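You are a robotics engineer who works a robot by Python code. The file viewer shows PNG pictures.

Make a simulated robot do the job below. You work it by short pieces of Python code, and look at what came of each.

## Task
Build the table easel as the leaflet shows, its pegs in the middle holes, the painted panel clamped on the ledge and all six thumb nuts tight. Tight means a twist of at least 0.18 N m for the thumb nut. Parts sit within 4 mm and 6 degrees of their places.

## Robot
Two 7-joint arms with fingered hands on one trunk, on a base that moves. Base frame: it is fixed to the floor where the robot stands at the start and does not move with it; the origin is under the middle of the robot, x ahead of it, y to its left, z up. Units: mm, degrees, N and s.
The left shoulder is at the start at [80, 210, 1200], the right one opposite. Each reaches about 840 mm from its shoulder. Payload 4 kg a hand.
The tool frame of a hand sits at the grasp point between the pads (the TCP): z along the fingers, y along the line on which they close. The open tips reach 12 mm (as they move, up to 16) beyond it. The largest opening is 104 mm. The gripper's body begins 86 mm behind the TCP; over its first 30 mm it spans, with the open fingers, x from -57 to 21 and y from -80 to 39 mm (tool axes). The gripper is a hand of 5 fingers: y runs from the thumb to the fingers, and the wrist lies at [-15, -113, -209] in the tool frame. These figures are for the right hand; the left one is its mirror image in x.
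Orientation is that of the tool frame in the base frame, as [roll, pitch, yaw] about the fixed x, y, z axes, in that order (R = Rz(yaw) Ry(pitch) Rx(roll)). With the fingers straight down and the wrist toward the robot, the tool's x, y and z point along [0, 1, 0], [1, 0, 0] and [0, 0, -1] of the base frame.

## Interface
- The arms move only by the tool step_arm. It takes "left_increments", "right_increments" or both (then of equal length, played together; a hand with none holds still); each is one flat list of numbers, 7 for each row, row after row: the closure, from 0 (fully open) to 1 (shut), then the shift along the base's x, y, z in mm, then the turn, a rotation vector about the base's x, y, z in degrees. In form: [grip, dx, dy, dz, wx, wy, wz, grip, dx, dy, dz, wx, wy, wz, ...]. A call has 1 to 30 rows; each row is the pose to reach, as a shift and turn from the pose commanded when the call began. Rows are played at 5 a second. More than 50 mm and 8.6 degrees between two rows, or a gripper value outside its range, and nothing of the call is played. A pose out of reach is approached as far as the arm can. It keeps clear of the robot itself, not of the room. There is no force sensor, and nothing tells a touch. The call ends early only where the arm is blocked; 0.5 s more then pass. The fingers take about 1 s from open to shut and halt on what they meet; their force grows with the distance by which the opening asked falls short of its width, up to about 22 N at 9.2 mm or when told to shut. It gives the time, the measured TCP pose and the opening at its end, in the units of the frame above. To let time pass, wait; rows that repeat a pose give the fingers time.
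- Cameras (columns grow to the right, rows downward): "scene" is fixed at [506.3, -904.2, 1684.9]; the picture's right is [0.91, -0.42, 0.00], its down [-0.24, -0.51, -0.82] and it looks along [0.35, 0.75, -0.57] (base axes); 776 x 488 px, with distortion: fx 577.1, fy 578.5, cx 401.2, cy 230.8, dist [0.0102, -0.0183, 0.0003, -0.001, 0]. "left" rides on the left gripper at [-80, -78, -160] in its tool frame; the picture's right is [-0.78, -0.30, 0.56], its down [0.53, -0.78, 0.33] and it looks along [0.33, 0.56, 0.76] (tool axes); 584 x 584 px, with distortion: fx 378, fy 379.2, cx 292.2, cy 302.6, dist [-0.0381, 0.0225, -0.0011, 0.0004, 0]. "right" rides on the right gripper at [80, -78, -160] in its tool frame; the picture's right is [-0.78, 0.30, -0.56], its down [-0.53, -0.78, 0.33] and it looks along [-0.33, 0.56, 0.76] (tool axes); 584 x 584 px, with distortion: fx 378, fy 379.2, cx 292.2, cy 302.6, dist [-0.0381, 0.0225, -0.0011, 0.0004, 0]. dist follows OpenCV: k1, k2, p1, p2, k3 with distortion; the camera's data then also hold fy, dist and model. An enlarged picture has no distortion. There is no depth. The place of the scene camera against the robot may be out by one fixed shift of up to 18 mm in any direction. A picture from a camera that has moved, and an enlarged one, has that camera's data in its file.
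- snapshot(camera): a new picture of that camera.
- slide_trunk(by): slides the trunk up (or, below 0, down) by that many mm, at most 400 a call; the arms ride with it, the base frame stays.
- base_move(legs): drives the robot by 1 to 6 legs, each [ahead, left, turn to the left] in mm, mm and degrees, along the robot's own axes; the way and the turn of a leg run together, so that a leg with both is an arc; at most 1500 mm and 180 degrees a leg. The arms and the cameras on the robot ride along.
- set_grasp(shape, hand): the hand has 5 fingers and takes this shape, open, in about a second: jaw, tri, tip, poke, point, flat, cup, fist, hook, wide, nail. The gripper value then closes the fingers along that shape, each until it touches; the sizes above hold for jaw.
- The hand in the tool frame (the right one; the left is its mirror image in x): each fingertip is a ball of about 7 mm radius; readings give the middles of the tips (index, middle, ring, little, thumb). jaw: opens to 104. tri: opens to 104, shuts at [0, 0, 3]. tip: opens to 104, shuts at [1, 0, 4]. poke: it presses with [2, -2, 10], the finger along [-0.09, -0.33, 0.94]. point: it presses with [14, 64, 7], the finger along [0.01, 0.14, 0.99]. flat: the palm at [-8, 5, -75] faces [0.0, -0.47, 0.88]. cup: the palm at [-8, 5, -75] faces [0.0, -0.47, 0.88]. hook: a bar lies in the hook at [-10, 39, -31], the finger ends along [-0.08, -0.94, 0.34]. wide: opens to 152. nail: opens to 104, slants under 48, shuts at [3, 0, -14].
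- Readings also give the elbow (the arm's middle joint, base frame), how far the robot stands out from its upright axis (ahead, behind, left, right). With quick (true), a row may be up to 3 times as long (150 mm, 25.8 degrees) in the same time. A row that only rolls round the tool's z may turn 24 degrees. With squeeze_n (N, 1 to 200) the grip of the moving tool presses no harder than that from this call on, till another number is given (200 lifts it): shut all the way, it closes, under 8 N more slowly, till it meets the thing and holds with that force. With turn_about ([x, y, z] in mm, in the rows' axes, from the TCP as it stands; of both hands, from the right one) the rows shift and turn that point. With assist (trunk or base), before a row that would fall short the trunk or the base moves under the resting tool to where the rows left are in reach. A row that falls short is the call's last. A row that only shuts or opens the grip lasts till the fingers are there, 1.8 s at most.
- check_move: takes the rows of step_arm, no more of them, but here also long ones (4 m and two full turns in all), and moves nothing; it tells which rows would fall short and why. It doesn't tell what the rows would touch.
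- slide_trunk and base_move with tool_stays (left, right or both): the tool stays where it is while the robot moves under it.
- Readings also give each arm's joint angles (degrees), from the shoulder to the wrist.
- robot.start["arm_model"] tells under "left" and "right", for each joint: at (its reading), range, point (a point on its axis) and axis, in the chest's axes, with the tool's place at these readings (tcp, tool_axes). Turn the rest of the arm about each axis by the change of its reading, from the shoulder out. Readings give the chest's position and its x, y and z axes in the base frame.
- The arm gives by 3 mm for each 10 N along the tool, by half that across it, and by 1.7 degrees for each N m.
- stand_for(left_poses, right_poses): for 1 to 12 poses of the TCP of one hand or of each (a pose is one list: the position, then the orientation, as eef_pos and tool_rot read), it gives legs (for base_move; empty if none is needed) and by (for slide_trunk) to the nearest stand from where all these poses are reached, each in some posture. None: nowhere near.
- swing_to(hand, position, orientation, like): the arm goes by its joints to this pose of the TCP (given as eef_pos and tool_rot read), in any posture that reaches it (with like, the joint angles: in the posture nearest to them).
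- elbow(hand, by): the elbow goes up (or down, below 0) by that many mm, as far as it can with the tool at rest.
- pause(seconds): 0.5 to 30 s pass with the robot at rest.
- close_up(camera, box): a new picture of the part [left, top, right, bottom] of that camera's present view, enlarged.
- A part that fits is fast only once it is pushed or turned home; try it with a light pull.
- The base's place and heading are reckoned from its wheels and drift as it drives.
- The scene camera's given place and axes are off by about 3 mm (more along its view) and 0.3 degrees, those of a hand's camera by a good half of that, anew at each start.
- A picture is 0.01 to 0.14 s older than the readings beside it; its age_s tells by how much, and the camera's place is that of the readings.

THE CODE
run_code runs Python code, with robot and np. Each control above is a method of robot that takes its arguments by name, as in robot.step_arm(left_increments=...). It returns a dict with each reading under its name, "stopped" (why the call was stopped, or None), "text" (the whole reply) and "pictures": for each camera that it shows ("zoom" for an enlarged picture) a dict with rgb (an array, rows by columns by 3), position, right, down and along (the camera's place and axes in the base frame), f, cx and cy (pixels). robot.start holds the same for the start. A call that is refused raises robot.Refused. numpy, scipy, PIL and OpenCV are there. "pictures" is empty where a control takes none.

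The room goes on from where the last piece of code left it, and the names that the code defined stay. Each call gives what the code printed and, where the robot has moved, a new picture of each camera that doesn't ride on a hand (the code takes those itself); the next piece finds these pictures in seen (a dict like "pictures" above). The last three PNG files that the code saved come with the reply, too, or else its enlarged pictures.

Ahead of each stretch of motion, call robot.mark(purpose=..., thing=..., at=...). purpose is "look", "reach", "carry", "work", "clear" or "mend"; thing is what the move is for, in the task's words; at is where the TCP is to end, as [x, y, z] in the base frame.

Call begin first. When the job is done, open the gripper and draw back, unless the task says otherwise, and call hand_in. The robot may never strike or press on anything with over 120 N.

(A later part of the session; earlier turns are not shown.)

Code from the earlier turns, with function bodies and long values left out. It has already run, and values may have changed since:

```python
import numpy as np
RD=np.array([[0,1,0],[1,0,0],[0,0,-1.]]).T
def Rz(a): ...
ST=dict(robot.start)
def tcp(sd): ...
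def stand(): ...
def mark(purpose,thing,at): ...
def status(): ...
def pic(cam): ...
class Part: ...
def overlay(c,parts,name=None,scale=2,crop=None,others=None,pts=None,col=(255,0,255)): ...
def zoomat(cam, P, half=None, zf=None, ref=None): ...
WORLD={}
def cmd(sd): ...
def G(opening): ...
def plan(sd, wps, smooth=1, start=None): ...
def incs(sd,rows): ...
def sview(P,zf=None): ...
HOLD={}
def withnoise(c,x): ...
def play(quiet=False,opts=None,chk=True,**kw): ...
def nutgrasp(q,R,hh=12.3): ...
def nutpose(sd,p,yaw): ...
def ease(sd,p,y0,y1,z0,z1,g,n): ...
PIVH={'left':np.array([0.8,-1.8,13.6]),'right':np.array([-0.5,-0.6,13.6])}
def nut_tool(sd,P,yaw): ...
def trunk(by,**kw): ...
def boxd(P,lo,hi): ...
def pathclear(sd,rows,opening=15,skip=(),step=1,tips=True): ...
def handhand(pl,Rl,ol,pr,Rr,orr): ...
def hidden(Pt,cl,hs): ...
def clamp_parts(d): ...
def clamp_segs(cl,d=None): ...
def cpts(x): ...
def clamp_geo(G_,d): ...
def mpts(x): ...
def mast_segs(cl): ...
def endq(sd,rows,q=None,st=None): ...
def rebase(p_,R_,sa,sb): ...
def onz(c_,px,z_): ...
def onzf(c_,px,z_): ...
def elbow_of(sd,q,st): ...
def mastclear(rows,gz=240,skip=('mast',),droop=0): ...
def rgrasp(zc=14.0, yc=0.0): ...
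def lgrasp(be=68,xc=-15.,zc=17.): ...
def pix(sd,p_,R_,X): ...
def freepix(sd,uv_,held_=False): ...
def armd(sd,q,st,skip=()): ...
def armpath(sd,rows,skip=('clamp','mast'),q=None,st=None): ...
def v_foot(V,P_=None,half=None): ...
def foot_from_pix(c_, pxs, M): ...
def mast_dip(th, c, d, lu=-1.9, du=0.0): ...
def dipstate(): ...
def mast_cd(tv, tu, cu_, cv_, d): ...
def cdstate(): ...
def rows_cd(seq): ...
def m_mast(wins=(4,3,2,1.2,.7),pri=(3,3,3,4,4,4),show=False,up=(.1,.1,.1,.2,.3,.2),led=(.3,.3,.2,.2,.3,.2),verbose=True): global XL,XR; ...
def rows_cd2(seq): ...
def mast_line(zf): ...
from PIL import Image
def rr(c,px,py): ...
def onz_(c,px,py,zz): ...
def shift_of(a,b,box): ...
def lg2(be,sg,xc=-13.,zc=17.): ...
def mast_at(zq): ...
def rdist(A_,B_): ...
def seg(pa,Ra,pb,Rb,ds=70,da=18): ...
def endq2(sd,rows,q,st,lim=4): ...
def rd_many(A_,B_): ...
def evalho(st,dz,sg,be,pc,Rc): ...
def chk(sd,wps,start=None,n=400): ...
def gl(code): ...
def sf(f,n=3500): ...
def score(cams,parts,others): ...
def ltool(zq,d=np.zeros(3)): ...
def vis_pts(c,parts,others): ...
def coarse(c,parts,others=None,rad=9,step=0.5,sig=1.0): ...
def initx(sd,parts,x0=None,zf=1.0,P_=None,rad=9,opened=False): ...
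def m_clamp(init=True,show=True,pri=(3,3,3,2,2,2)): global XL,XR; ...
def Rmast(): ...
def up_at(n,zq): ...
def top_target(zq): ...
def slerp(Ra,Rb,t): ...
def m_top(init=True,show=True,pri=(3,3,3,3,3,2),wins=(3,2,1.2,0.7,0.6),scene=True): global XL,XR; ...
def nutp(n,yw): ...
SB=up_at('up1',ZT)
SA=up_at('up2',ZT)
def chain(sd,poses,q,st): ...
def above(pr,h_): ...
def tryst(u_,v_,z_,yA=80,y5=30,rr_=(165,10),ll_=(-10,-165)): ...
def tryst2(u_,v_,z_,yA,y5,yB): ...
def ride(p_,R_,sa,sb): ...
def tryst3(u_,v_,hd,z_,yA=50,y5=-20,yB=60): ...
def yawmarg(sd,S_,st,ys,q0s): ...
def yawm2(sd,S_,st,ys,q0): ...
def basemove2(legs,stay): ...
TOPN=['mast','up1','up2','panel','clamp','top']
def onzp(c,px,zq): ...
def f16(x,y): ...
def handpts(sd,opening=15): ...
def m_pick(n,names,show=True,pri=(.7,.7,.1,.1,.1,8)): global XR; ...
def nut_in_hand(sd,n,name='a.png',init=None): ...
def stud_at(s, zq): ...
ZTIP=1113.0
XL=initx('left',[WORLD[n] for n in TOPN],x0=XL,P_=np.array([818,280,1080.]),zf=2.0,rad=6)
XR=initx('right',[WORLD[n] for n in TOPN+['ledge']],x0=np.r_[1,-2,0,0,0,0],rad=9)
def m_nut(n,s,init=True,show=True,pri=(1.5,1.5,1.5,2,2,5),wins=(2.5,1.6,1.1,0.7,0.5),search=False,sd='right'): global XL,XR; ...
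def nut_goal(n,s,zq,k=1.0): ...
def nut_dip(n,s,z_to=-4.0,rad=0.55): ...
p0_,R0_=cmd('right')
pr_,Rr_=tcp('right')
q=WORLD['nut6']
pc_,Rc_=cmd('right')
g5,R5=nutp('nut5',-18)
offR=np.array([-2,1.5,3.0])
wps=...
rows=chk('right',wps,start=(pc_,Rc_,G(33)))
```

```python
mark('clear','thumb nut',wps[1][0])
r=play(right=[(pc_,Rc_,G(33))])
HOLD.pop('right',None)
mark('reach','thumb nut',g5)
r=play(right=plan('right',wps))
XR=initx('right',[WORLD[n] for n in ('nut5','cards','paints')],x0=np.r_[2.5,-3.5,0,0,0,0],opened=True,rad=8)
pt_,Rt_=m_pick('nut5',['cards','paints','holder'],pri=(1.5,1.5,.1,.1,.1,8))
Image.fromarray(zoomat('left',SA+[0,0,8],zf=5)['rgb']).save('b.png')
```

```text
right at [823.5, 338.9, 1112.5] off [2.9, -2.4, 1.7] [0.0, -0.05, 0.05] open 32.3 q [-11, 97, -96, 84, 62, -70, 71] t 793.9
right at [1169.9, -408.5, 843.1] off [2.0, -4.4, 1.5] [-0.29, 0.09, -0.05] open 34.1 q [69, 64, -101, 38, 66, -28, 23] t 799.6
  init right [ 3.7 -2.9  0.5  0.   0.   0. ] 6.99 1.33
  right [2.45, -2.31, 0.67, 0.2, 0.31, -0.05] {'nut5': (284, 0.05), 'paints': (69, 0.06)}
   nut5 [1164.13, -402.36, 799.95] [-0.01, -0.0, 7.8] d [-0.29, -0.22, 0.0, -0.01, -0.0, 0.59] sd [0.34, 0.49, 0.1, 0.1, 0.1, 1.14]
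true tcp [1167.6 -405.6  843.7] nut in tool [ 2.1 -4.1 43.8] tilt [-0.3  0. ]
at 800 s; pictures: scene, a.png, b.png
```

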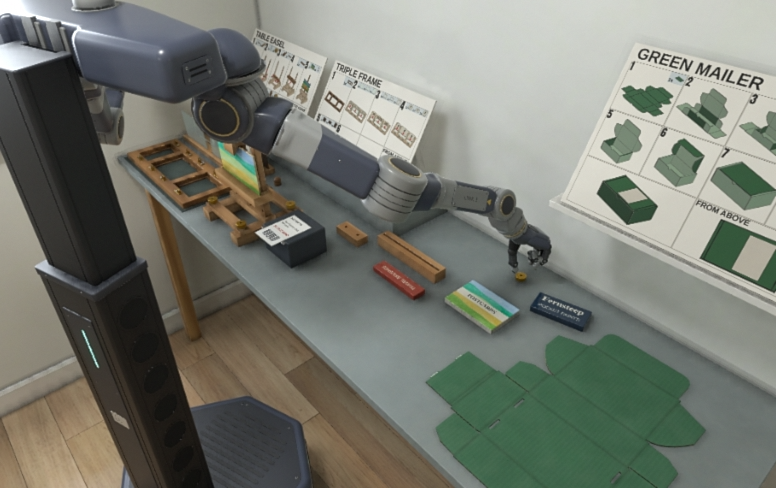

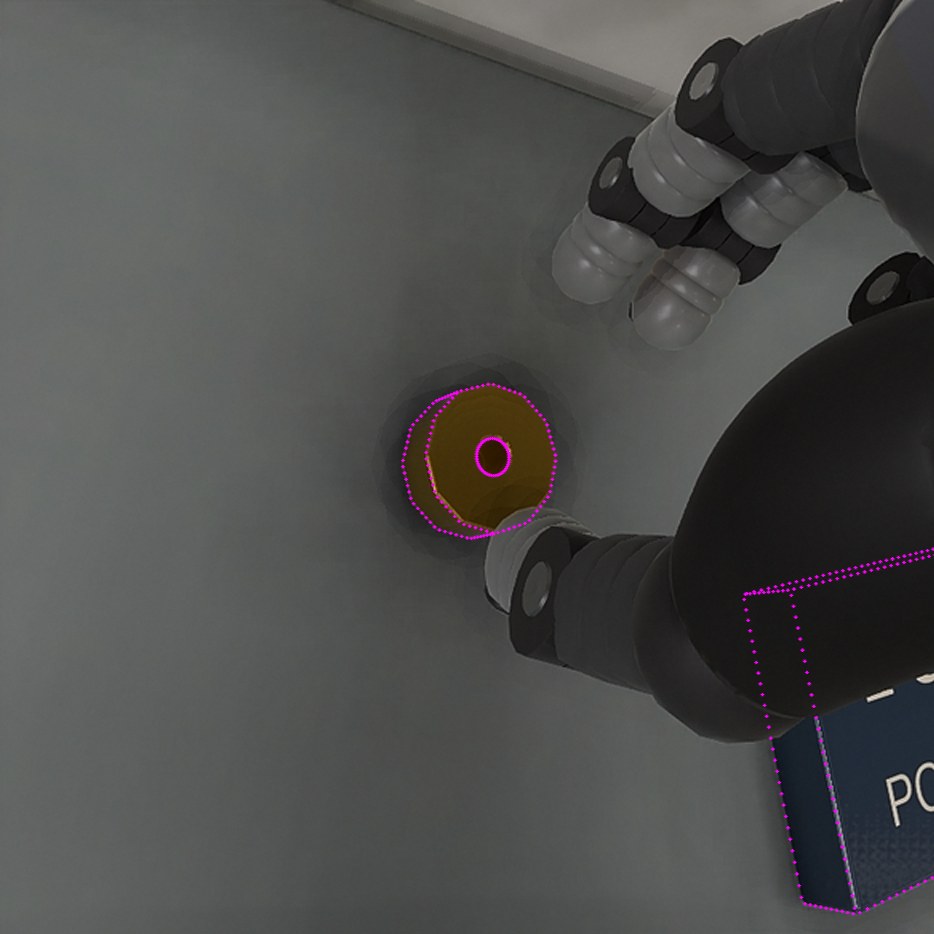

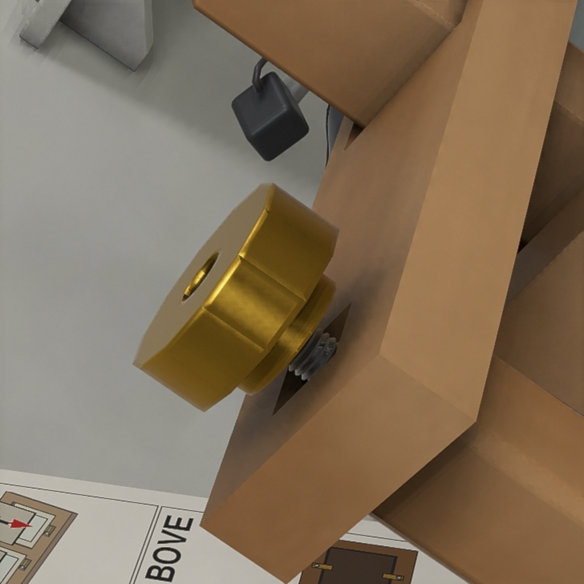

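```python
pc_,Rc_=cmd('right')
pt2=pt_+Rt_@(0.4*np.array([-0.42,0.41,0.81]))
pg=pc_+(nutgrasp(WORLD['nut5'],Rt_,12.7)-pt2)
print(pg-pc_)
r=play(right=plan('right',[(pg+[0,0,15],Rc_,G(35),60,20),(pg,Rc_,G(35),40,20)]))
pt_,Rt_=m_pick('nut5',['cards','paints','holder'],pri=(.3,.3,.1,.1,.1,3))
cS=sview(WORLD['nut5'].p+[0,0,25],6); Image.fromarray(cS['rgb']).save('b.png')
```

```text
[ -2.13   2.99 -30.74]
right at [1167.6, -403.9, 813.5] off [1.9, -2.8, 2.6] [-0.38, 0.12, 0.05] open 34.1 q [66, 61, -100, 33, 66, -24, 20] t 801.6
  right [0.51, -1.99, 1.56, -0.01, 0.08, 0.06] {'nut5': (173, 0.06), 'paints': (58, 0.14)}
   nut5 [1164.09, -402.35, 799.94] [-0.01, -0.0, 7.56] d [-0.04, 0.01, -0.01, -0.0, -0.0, -0.24] sd [0.25, 0.27, 0.1, 0.1, 0.1, 1.29]
true tcp [1165.7 -402.4  813.4] nut in tool [-0.4 -1.5 13.5] tilt [-0.1 -0.2]
at 802 s; pictures: scene, a.png, b.png
```

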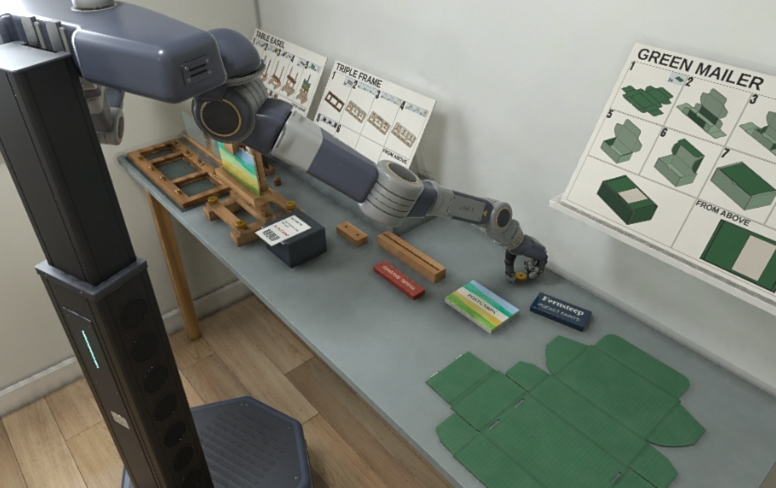

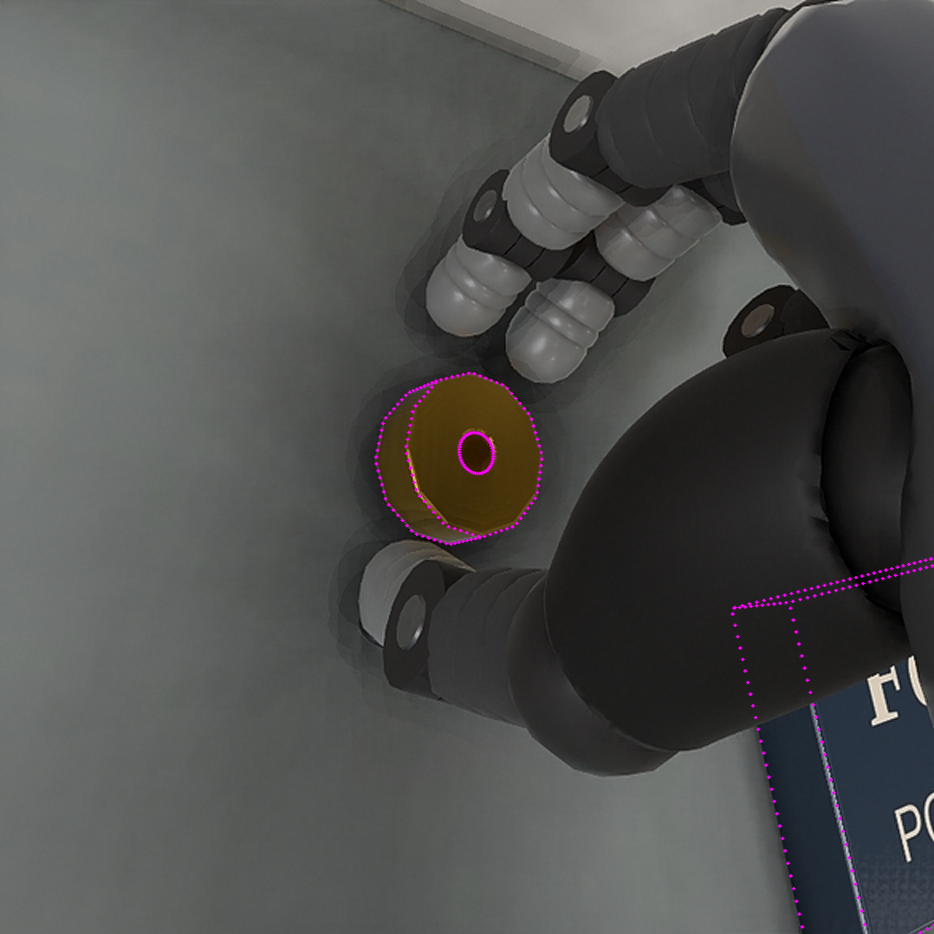

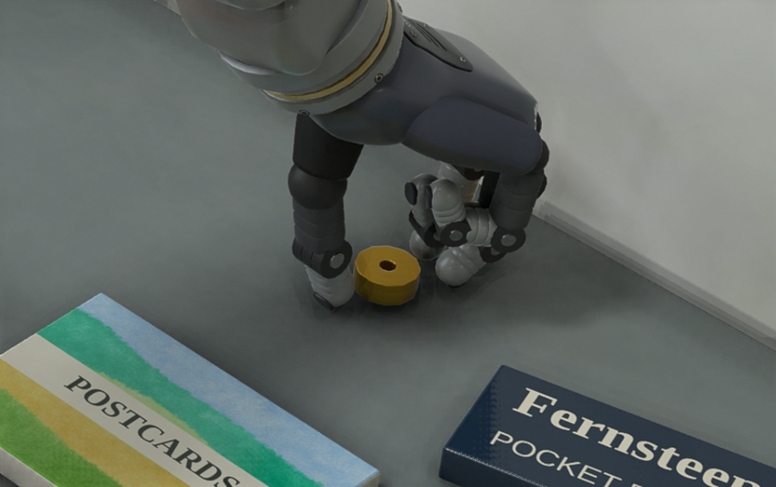

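```python
pc_,Rc_=cmd('right'); pg=pc_+[0,0,-0.7]
r=play(right=[(pg,Rc_,1.0),(pg,Rc_,1.0)],opts=dict(squeeze_n=10))
mark('carry','thumb nut',SB+[0,0,18])
r=play(right=plan('right',[(pg+[0,0,10],Rc_,1,40,20),(pg+[-5,5,40],Rc_,1,100,20)]),opts=dict(squeeze_n=10))
q=nut_in_hand('right','nut5')
h_=HOLD['right']; rayv=np.array([-0.42,0.41,0.81]); t_=(h_[2][0]+0.3)/0.42; print(t_,h_[2]+t_*rayv)
```

```text
right at [1169.1, -402.3, 814.0] off [3.4, -1.2, 3.8] [-0.29, 0.09, 0.05] open 19.5 q [66, 61, -100, 33, 66, -24, 21] t 803.1
right at [1162.2, -400.0, 852.6] off [1.5, -3.9, 2.4] [-0.38, 0.12, -0.15] open 17.3 q [72, 66, -103, 46, 60, -30, 31] t 804.4
nut score 50
nut5 p=[1160.79, -404.2, 839.75] yaw=-21.75 zaxis=[1.5, 0.5] d [0.2, -0.43, -0.61, -0.71, -0.84, 0.22] sd [0.18, 0.34, 0.5, 0.46, 0.69, 1.23] [(63, 0.06)]
in hand [-4.35 -0.03 12.89] axis [0.5 1.3] tips [[8.2, 13.7, 4.1], [-9.0, 16.7, 5.0]] [-0.3, -16.6, 2.9]
-9.652473075422071 [-0.3  -3.99  5.07]
at 804 s; pictures: scene, a.png
```

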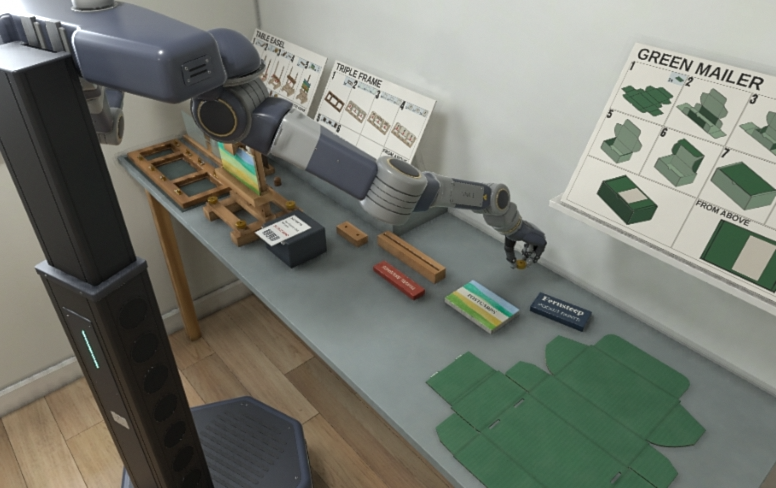

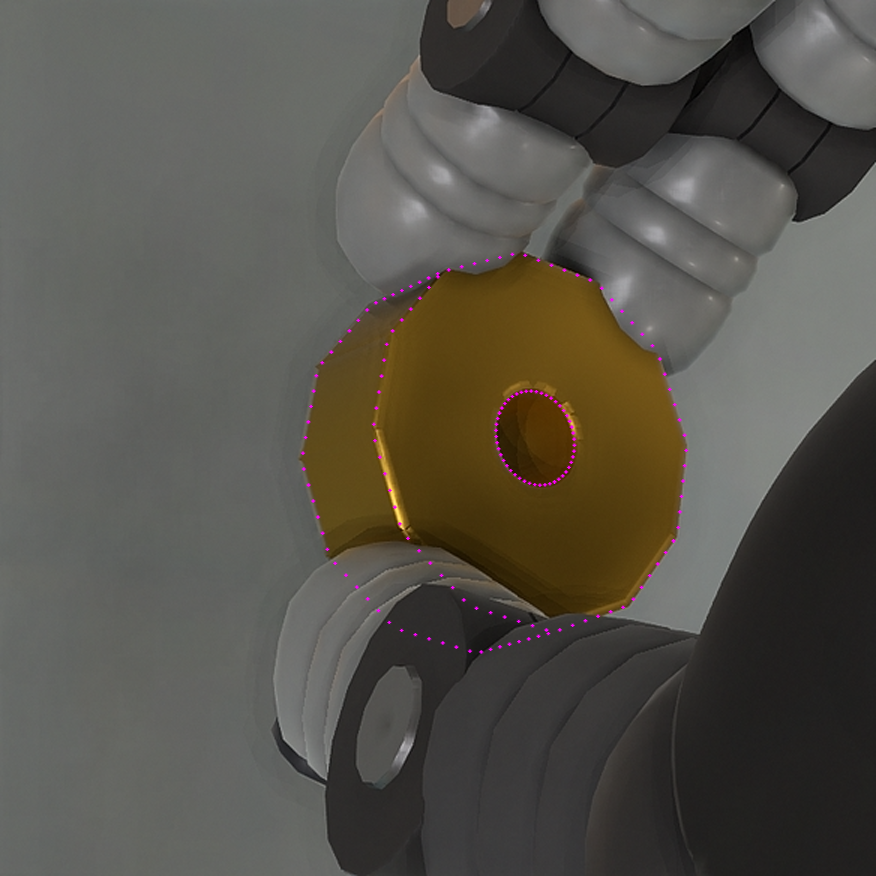

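```python
HOLD['right']=('nut5','nut',h_[2]+np.array([2.2,-1.5,-0.6]),h_[3])
pB,RB_=nut_tool('right',stud_at('B',ZTIP+9),45)
offR=np.array([-0.3,2.0,1.5])
wps=[(np.array([1090,-310,950.]),Rz(-10)@RD,1,220,35),(np.array([900,60,1165.]),Rz(30)@RD,1,230,35),(pB-offR+[8,-18,28],RB_,1,150,30),(pB-offR,RB_,1,70,30)]
rows=chk('right',wps)
print(pathclear('right',rows,25,skip=('nut5',)))
print(min(armpath('right',rows,skip=('nut5',))))
r=play(right=rows,opts=dict(squeeze_n=10))
XL=initx('left',[WORLD[n] for n in TOPN],x0=XL,P_=np.array([818,280,1080.]),zf=2.0,rad=5)
XR=initx('right',[WORLD[n] for n in TOPN+['ledge']],x0=np.r_[2.5,0,0,0,0,0],rad=8)
pr_,Rr_=tcp('right')
WORLD['nut5']=Part('nut5','nut',pr_+Rr_@(XR[:3]+HOLD['right'][2]),R=Rr_@HOLD['right'][3])
EZ=[WORLD[n] for n in TOPN+['nut5','nut6']]
overlay(withnoise(pic('right'),XR),EZ,'a.png',scale=1.6); overlay(withnoise(zoomat('left',SB+[0,10,15],zf=5),XL),EZ,'b.png',scale=1.6)
```

```text
22 1 every row is in reach
[(48.9, 'wall'), (68.8, 'wall'), (88.9, 'wall'), (108.8, 'wall'), (127.4, 'wall'), (145.9, 'wall'), (164.1, 'wall'), (173.9, 'shelf'), (180.3, 'shelf'), (196.9, 'shelf'), (155.7, 'leaf'), (181.3, 'leaf'), (172.5, 'top'), (139.0, 'top'), (111.7, 'top'), (86.9, 'top'), (66.0, 'top'), (48.8, 'up1'), (36.4, 'up1'), (26.1, 'up1'), (17.6, 'up1'), (14.7, 'up1')]
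(96, 'wshelf')
right at [821.1, 179.6, 1135.9] off [3.2, -1.9, 3.1] [0.07, -0.35, -0.05] open 16.6 q [16, 97, -86, 118, 61, -82, 80] t 809.9
  init left [-3.7  0.2 -2.1 -0.2  0.  -0.1] 5.67 1.34
  init right [ 3.9  0.3 -0.   0.   0.   0. ] 6.45 2.13
at 810 s; pictures: scene, a.png, b.png
```

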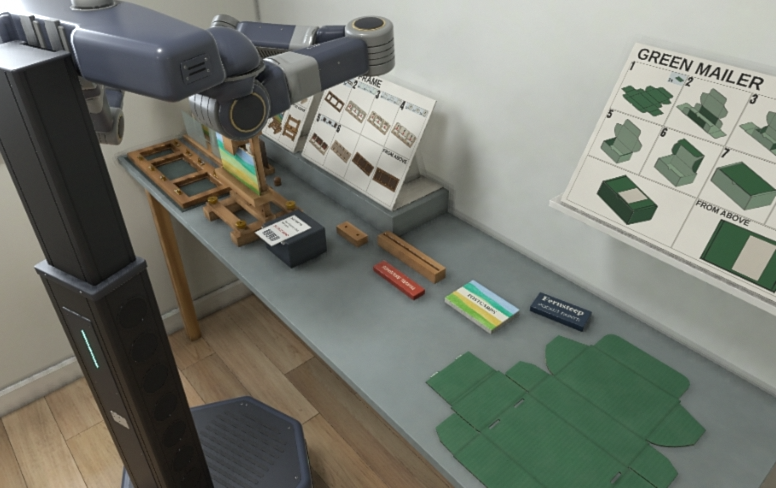

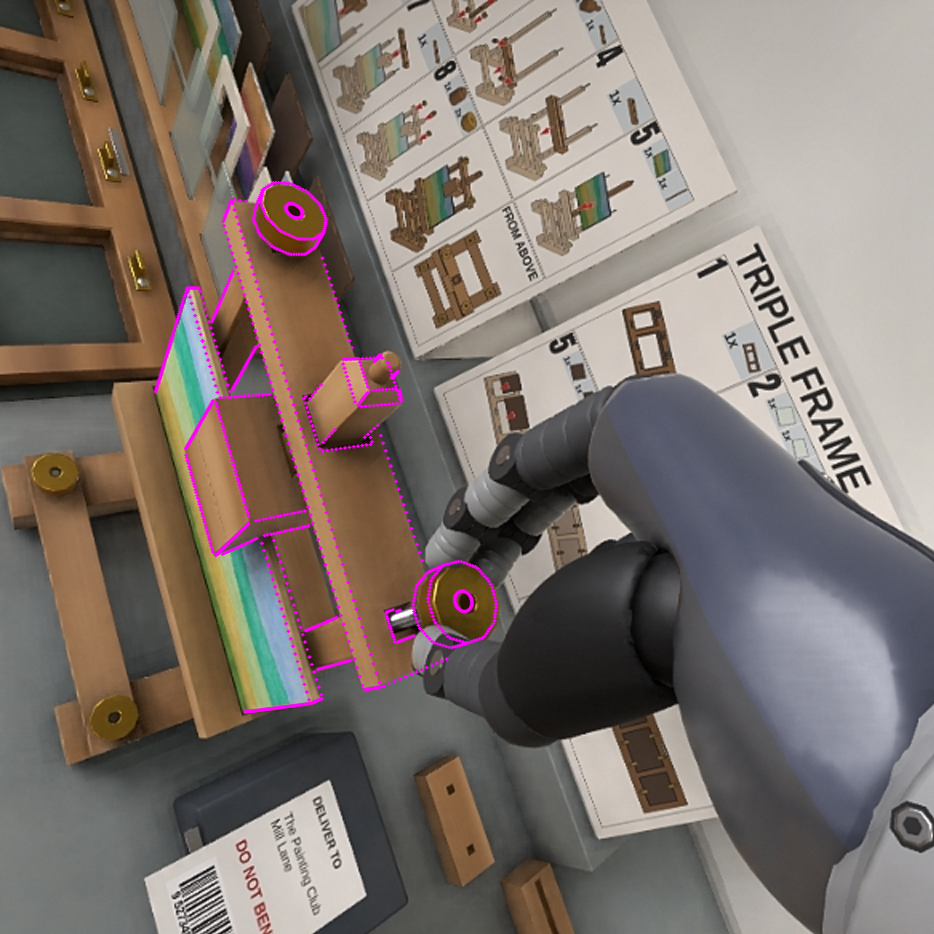

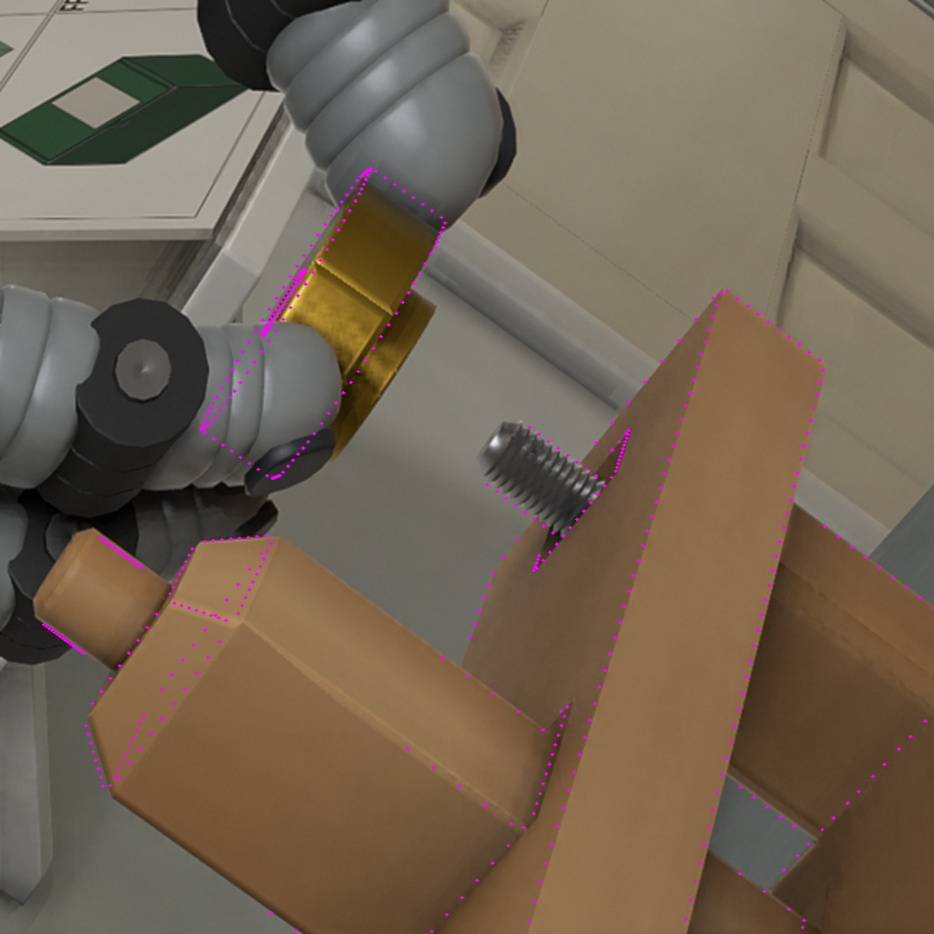

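```python
V_=m_nut('nut5','B',search=True)
q=WORLD['nut5']; d=q.p-stud_at('B',q.p[2])
if np.linalg.norm(d[:2])<6:
    pa_,Ra_=nut_goal('nut5','B',ZTIP+4,0.9); pb_,Rb_=nut_goal('nut5','B',ZTIP+1.6,0.9)
    r=play(right=plan('right',[(pa_,Ra_,1,15,10),(pb_,Rb_,1,8,10)]),opts=dict(squeeze_n=10))
    V_=m_nut('nut5','B',search=True)
```

```text
search 77 nut5 p=[821.06, 179.37, 1124.01] yaw=42.22 zaxis=[0.5, -0.9]
nut z 1123.90 (tip +10.9, gap 25.1) off [ 2.68 -1.  ] vs upright [ 2.59 -1.21] tilt [ 0.7 -1.4] sc 26 48 hand [-3.9 -0.7 13.3] top [ 819.9  260.3 1084.9] XR [ 3.7  0.7 -1.3  0.2 -0.  -0.1]
right at [817.4, 180.1, 1126.3] off [2.2, -2.7, 2.9] [0.16, -0.05, 0.06] open 16.6 q [14, 96, -88, 118, 60, -83, 81] t 811.4
  search 81 nut5 p=[817.64, 179.9, 1113.84] yaw=42.41 zaxis=[0.5, 0.2]
nut z 1113.76 (tip +0.8, gap 15.0) off [-1.18 -0.42] vs upright [-1.27 -0.67] tilt [0.9 0.1] sc 27 49 hand [-1.4  0.4 13. ] top [ 819.9  260.1 1084.9] XR [ 1.3 -0.2 -0.5  0.2  0.1 -0.2]
at 811 s; pictures: scene, a.png, b.png
```

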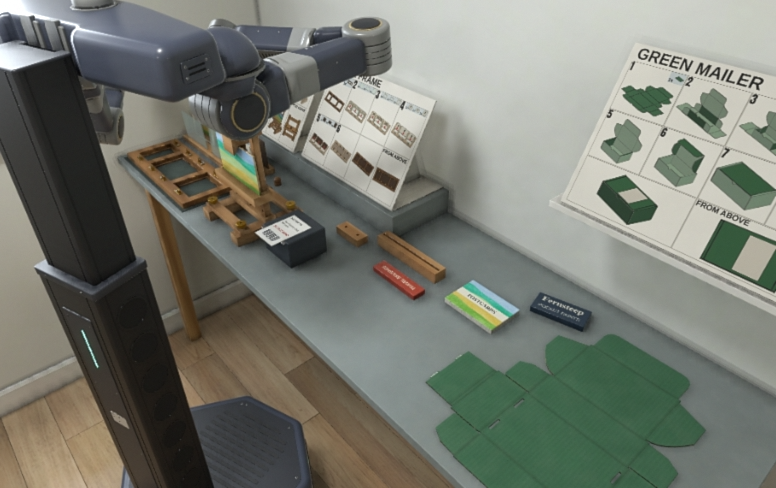

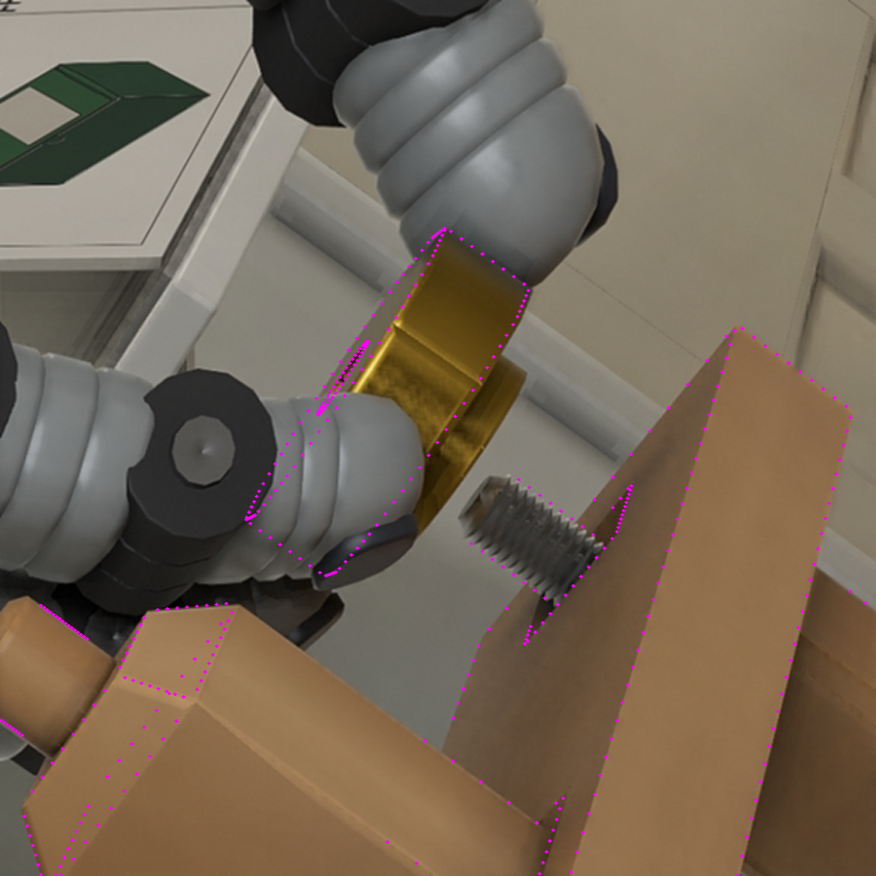

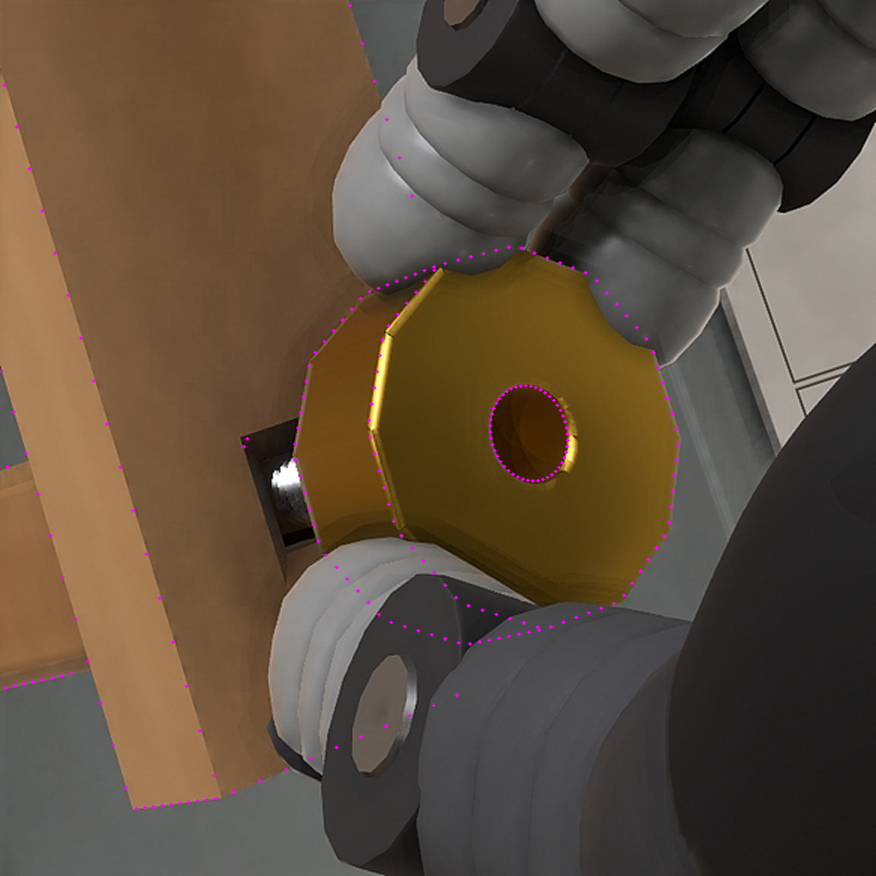

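```python
def nut_dip(n,s,z_to=-4.0,rad=0.6,k=0.7):
    p0_,_=cmd('right')
    p1,R1=nut_goal(n,s,ZTIP+0.8,0.5); p2,_=nut_goal(n,s,ZTIP+z_to,0.5)
    d=(1-k)*(p0_-p1)*[1,1,0]; p1=p1+d; p2=p2+d
    rows=[(p1,R1,1.0)]; N=8
    for i in range(1,N+1):
        t=i/N; a=2*np.pi*i/5; rr_=rad*np.sin(np.pi*min(1,t*1.05))**0.5 if i<N else 0
        rows.append((p1+(p2-p1)*t+rr_*np.array([np.cos(a),np.sin(a),0]),R1,1.0))
    return play(right=rows,opts=dict(squeeze_n=10))
mark('work','thumb nut',cmd('right')[0]+[0,0,-5])
r=nut_dip('nut5','B')
V_=m_nut('nut5','B',search=True); print(ST['right_fingertips'])
```

```text
right at [818.0, 181.0, 1119.8] off [2.0, -2.0, 1.2] [0.03, -0.23, -0.02] open 19.6 q [13, 97, -90, 118, 60, -82, 81] t 813.6
  search 80 nut5 p=[818.33, 180.43, 1108.75] yaw=40.50 zaxis=[1.3, -0.3]
nut z 1108.64 (tip -4.4, gap 10.0) off [-0.4   0.35] vs upright [-0.5  0.1] tilt [ 2.  -0.3] sc 27 51 hand [-0.7 -0.2 11.9] top [ 819.7  260.  1084.8] XR [ 0.5 -0.  -0.7  0.1  0.1 -0.3]
[[7.8, 13.8, 3.5], [-8.0, 16.6, 3.9], [-25.7, -3.3, -65.6], [-36.3, -5.7, -71.4], [-0.1, -15.9, 2.5]]
at 814 s; pictures: scene, a.png, b.png
```

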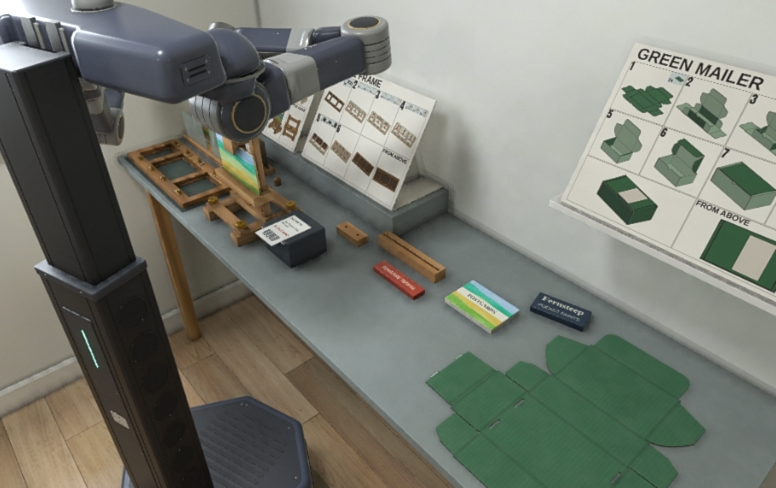

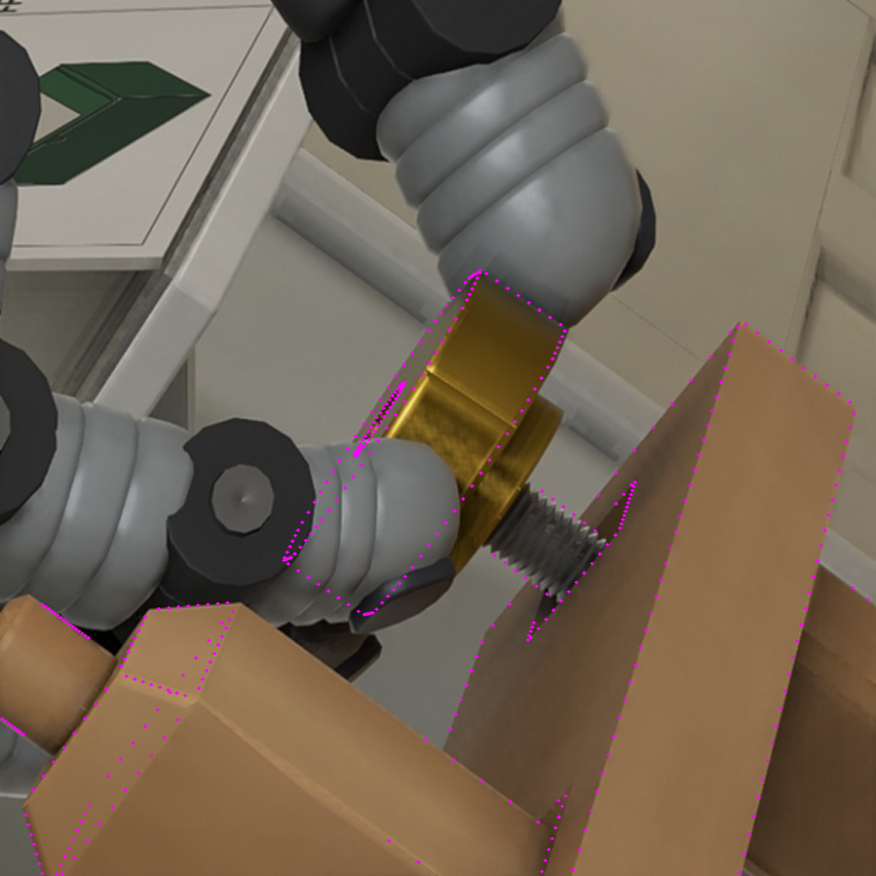

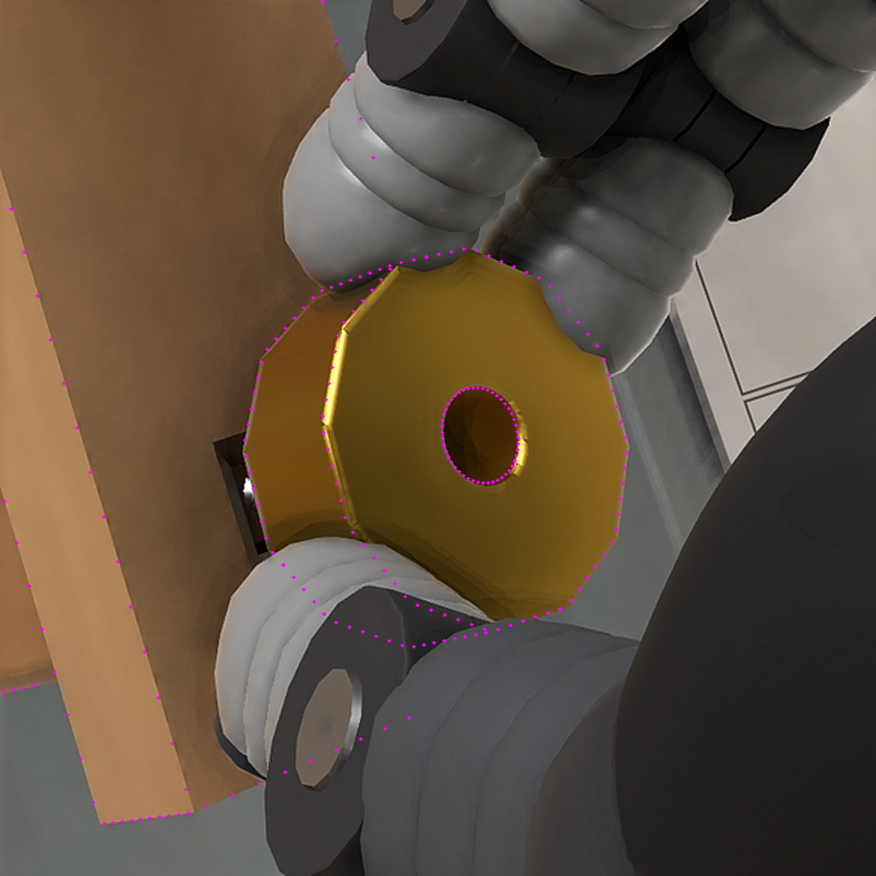

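```python
p2,R2=nut_goal('nut5','B',ZTIP-10.5,0.6); p0_,_=cmd('right')
p2[:2]=p0_[:2]+0.5*(p2[:2]-p0_[:2])
r=play(right=plan('right',[(p2,R2,1,6,10)]),opts=dict(squeeze_n=10))
q=WORLD['nut5']; q.p=stud_at('B',1103.1); q.R=WORLD['up1'].R@Rz(q.yaw()-WORLD['up1'].yaw())
V_=m_nut('nut5','B',init=False,search=True); print(ST['right_fingertips'])
```

```text
right at [818.9, 179.4, 1114.8] off [2.8, -3.5, 2.4] [-0.21, 0.0, -0.01] open 17.5 q [13, 97, -91, 118, 58, -83, 82] t 815.3
  search 85 nut5 p=[819.05, 180.1, 1103.0] yaw=69.91 zaxis=[-1.1, -0.4]
nut z 1102.97 (tip -10.0, gap 4.3) off [0.17 0.21] vs upright [0.09 0.06] tilt [-0.3 -0.1] sc 29 53 hand [-0.7 -0.2 11.9] top [ 819.9  260.  1084.8] XR [ 0.6  0.9 -0.5  0.3  0.2 -0.3]
[[8.9, 13.1, 3.5], [-8.9, 16.9, 2.7], [-25.7, -3.3, -65.6], [-36.3, -5.7, -71.4], [0.0, -16.7, 2.5]]
at 815 s; pictures: scene, a.png, b.png
```

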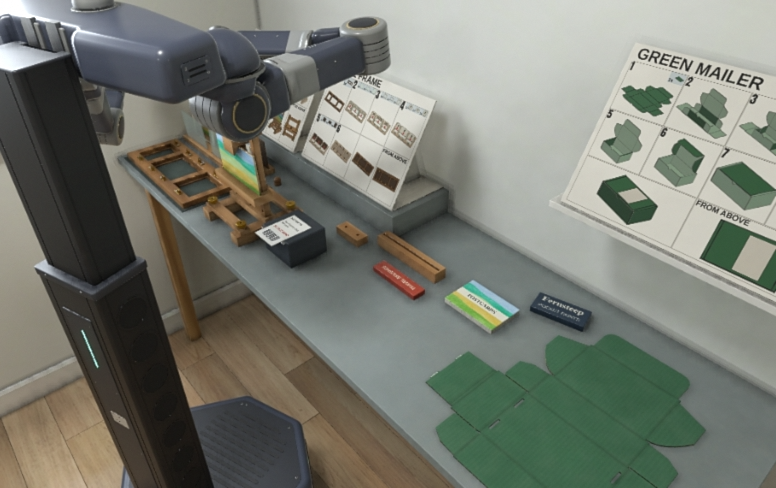

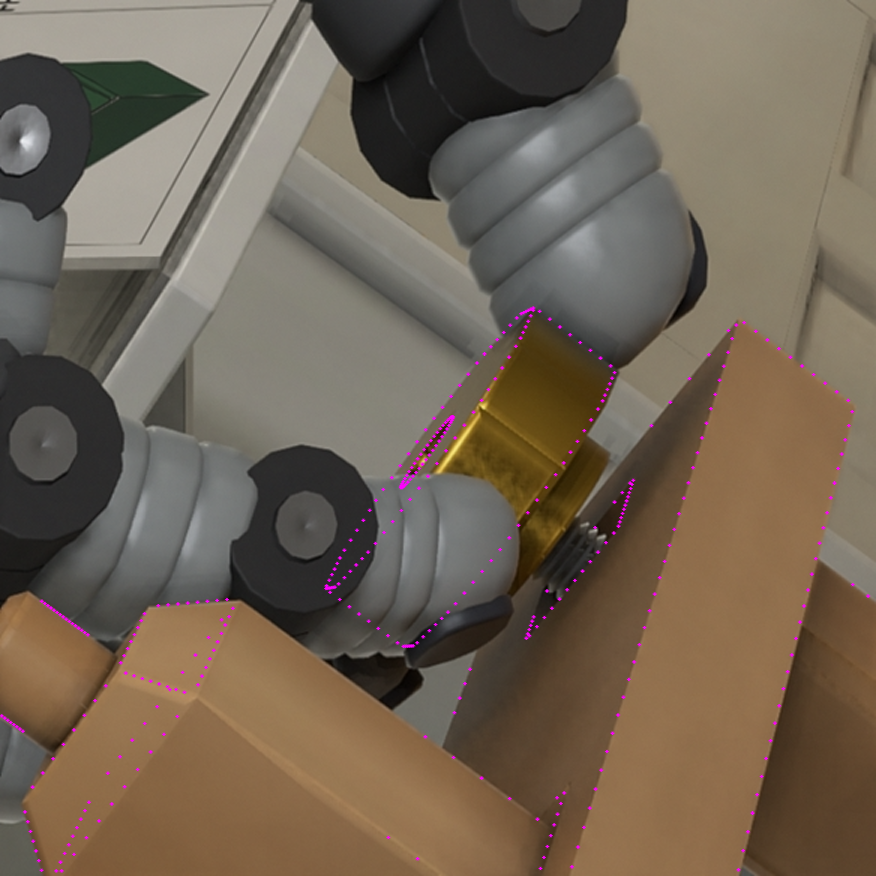

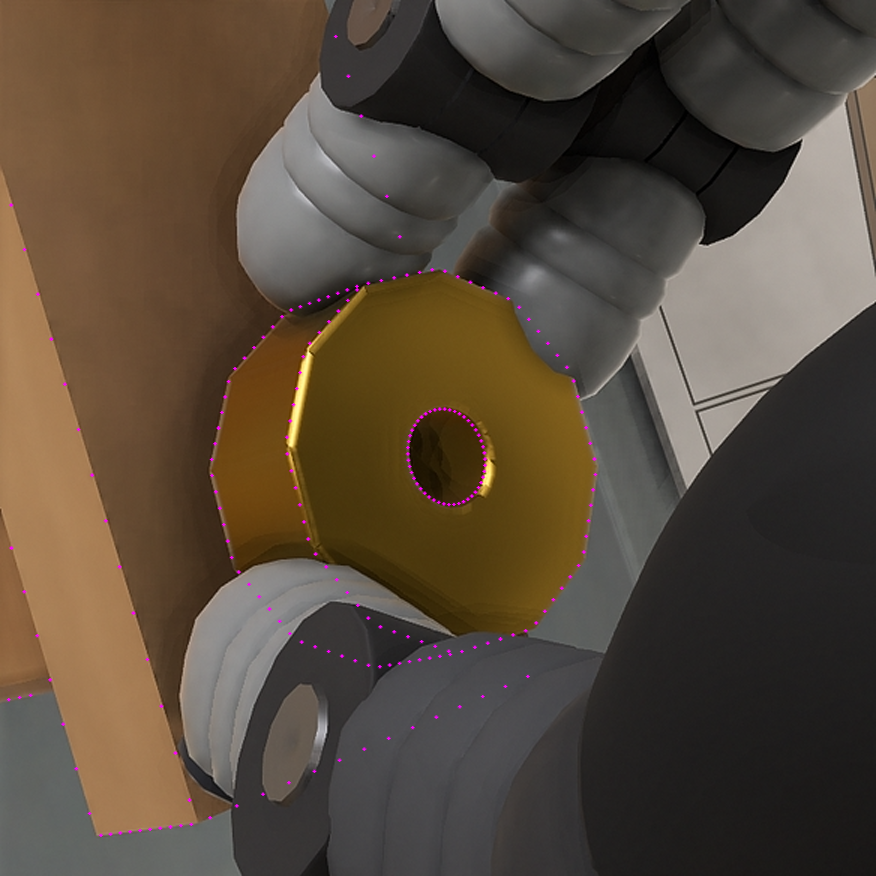

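```python
SB=stud_at('B',1103); SA=stud_at('A',1103); print(SB,SA)
for (r0,r1,l0,l1) in ((170,25,25,-120),(165,25,20,-120),(170,30,20,-120),(160,20,20,-120),(170,25,15,-125),(175,30,20,-125),(165,20,25,-120)):
    hh=[]
    for t in np.linspace(0,1,9):
        pr_,Rr_=nutpose('right',SB,r0+(r1-r0)*t); pl_,Rl_=nutpose('left',SA,l0+(l1-l0)*t)
        hh.append(round(handhand(pl_,Rl_,38,pr_,Rr_,38)))
    print((r0,r1,l0,l1),hh)
# mast with pin
def mastd(P_): 
    L_=(P_-WORLD['mast'].p)@WORLD['mast'].R
    return np.minimum(boxd(L_,[-9,-9,0],[9,9,297]),boxd(L_,[-4,-4,0],[4,4,310.5]))
for sd,S_,ys in (('right',SB,range(175,15,-15)),('left',SA,range(25,-130,-15))):
    HP=handpts(sd,38); o_=[]
    for y in ys:
        p_,R_=nutpose(sd,S_-[0,0,4.3],y); o_.append(round((mastd(HP[:,:3]@R_.T+p_)-HP[:,3]).min()))
    print(sd,o_)
print(ST['chest position'],stand())
```

```text
[ 818.92  179.92 1103.  ] [ 820.24  340.24 1103.  ]
(170, 25, 25, -120) [20, 49, 72, 64, 46, 37, 39, 50, 65]
(165, 25, 20, -120) [26, 57, 72, 63, 44, 36, 39, 51, 65]
(170, 30, 20, -120) [24, 54, 70, 61, 45, 37, 37, 47, 61]
(160, 20, 20, -120) [28, 58, 73, 64, 43, 35, 40, 55, 70]
(170, 25, 15, -125) [29, 62, 68, 58, 41, 34, 37, 53, 64]
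(175, 30, 20, -125) [23, 53, 69, 58, 44, 36, 36, 49, 60]
(165, 20, 25, -120) [22, 50, 74, 66, 45, 36, 40, 54, 70]
right [28, 19, 18, 23, 17, 16, 16, 16, 21, 31, 43]
left [50, 59, 54, 47, 35, 23, 15, 14, 14, 15, 20]
[434.9, 151.1, 1313.0] [ 479.09   13.08   19.45 1313.  ]
at 815 s; pictures: none, as the robot has not moved
```

```python
pc_,Rc_=cmd('right')
mark('clear','thumb nut',pc_+[0,0,16])
r=play(right=[(pc_,Rc_,G(36)),(pc_+[0,0,8],Rc_,G(36)),(pc_+[0,0,16],Rc_,G(36))])
HOLD.pop('right',None)
mark('reach','thumb nuts',nutpose('left',SA,15)[0])
r=trunk(135,tool_stays='both')
status()
YW={'right':(165,23),'left':(15,-125)}
offL=np.array([2.,1.,0.]); offR=np.array([0.,0.,2.])
pl0,Rl0=nutpose('left',SA+[0,0,26],YW['left'][0])
wL=[(np.array([835,420,1165.]),slerp(cmd('left')[1],Rl0,0.6),G(38),150,36),(pl0-offL,Rl0,G(38),110,36)]
rowsL=chk('left',wL)
print(pathclear('left',rowsL,38))
c_=cmd('right'); piv=c_[0]+c_[1]@PIVH['right']
rowsR=ease('right',piv,45,YW['right'][0],piv[2],piv[2]+8,G(38),9)
print(len(rowsR),[handhand(*rowsL[min(i,len(rowsL)-1)][:2],38,*rowsR[min(i,len(rowsR)-1)][:2],38) for i in range(max(len(rowsL),len(rowsR)))])
sweepL=ease('left',SA,15,-125,1103,1103,1,8); sweepR=ease('right',SB,165,23,1103,1103,1,8)
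for sd,a_,b_ in (('left',rowsL[1::2],sweepL),('right',rowsR,sweepR)):
    print(robot.check_move(**{sd+'_increments':incs(sd,list(a_)+list(b_)+list(b_[::-1]))})['text'][:260].split('\n')[0])
```

```text
right at [819.2, 179.1, 1130.5] off [3.1, -3.8, 2.1] [0.0, -0.21, 0.01] open 35.6 q [13, 98, -88, 118, 60, -84, 81] t 817.2
left at [867.9, 489.4, 1118.1] off [9.9, 0.4, -2.9] [0.02, -0.05, -0.81] open 39.6 q [49, 42, -19, 44, 89, -104, -120] t 819.7
right at [819.7, 179.1, 1130.0] off [3.5, -3.7, 1.6] [0.0, -0.21, 0.01] open 35.6 q [11, 83, -111, 114, 35, -74, 91] t 819.7
chest 1312.9 -> 1446.5
left [ 867.92  489.41 1118.1 ] rot [ -0.74 -46.47 -59.7 ] open 39.6 tri q [49, 42, -19, 44, 89, -104, -120] elb [550.0, 417.0, 1214.0]
right [ 819.67  179.13 1130.  ] rot [-2.34 -1.86 44.96] open 35.6 tri q [11, 83, -111, 114, 35, -74, 91] elb [922.0, -132.0, 1419.0]
stand [ 479.09   13.08   19.45 1446.5 ] t 819.7
14 1 every row is in reach
[(102.5, 'top'), (97.0, 'top'), (92.1, 'top'), (87.8, 'nut6'), (82.9, 'nut6'), (78.8, 'nut6'), (75.3, 'nut6'), (72.1, 'nut6'), (60.5, 'nut6'), (44.2, 'nut6'), (30.0, 'nut6'), (21.4, 'nut6'), (18.7, 'nut6'), (16.2, 'nut6')]
9 [205.8, 193.8, 186.8, 178.5, 175.9, 165.9, 158.1, 153.0, 127.0, 102.4, 79.6, 59.1, 42.2, 35.6]
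every row is in reach
every row is in reach
at 820 s; pictures: scene
```

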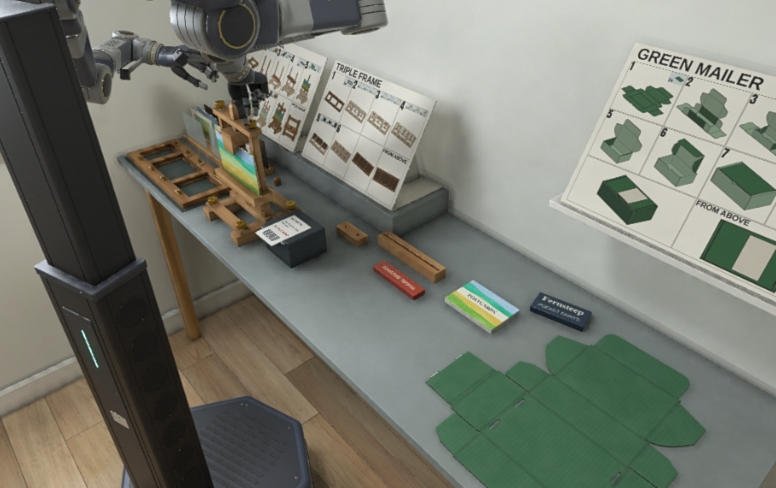

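```python
rowsR=[(*nutpose('right',piv+[0,0,2],49),G(39))]+ease('right',piv,49,YW['right'][0],piv[2]+2,piv[2]+8,G(39),10)
r=play(left=rowsL,right=rowsR)
WORLD['nut5'].p=stud_at('B',1103.0); WORLD['nut6'].p=stud_at('A',1103.0)
NT=TOPN+['nut5','nut6']
XL=initx('left',[WORLD[n] for n in NT+['ledge']],opened=True,rad=10)
XR=initx('right',[WORLD[n] for n in NT+['ledge']],opened=True,rad=10)
EZ=[WORLD[n] for n in NT]
overlay(withnoise(pic('left'),XL),EZ,'a.png',scale=1.6); overlay(withnoise(pic('right'),XR),EZ,'b.png',scale=1.6)
overlay(sview(np.array([818,261,1105.]),6),EZ,'c.png',scale=1.4)
```

```text
.5], [8.8, 26.5, 3.6], [24.6, -6.9, -55.3], [36.5, -9.1, -62.5], [0.1, -26.7, 2.7]]
left_joint angles: [33.7, 9.3, -35.2, 120.6, 6.9, -90.6, 0.5]
left_elbow: [372.1, 397.2, 1150.0]
right_eef_pos: [707.4, 407.1, 1141.3]
right_tool_rot: [179.7, 0.1, -87.5]
right_opening: 38.7
right_shape: tri
right_fingertips: [[9.3, 26.6, 3.3], [-9.3, 27.8, 4.1], [-24.9, -6.5, -56.1], [-37.5, -7.7, -61.8], [-0.6, -27.4, 3.3]]
right_joint angles: [10.7, 82.3, -100.8, 74.7, 123.6, -74.2, -90.2]
right_elbow: [899.7, 141.3, 1411.6]
left joints allow a turn about the tool's z of: [220.0, -60.0]
right joints allow a turn about the tool's z of: [60.0, -110.0]
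trunk travel left (down, up): [-823.0, 17.0]
robot x, y, heading: [433.9, 146.5, 37.2]
stands out: [538.0, 270.0, 300.0, 351.0]
chest position: [436.8, 150.0, 1448.2]
chest axes: [[0.7992, 0.6011, -0.0024], [-0.6011, 0.7992, -0.0005], [0.0016, 0.0018, 1.0]]
left at [832.6, 337.5, 1139.8] off [12.4, -1.5, -2.8] [-0.41, -0.42, -0.75] open 39.3 q [34, 9, -35, 121, 7, -91, 0] t 823.3
right at [818.7, 178.5, 1141.3] off [2.8, -2.9, 4.9] [0.17, 0.26, -0.15] open 38.7 q [11, 82, -101, 75, 124, -74, -90] t 823.3
Traceback (most recent call last):
  File "code492", line 2, in <module>
    r=play(left=rowsL,right=rowsR)
  File "code30", line 17, in play
    raise RuntimeError('stopped')
RuntimeError: stopped
at 823 s; pictures: scene
```

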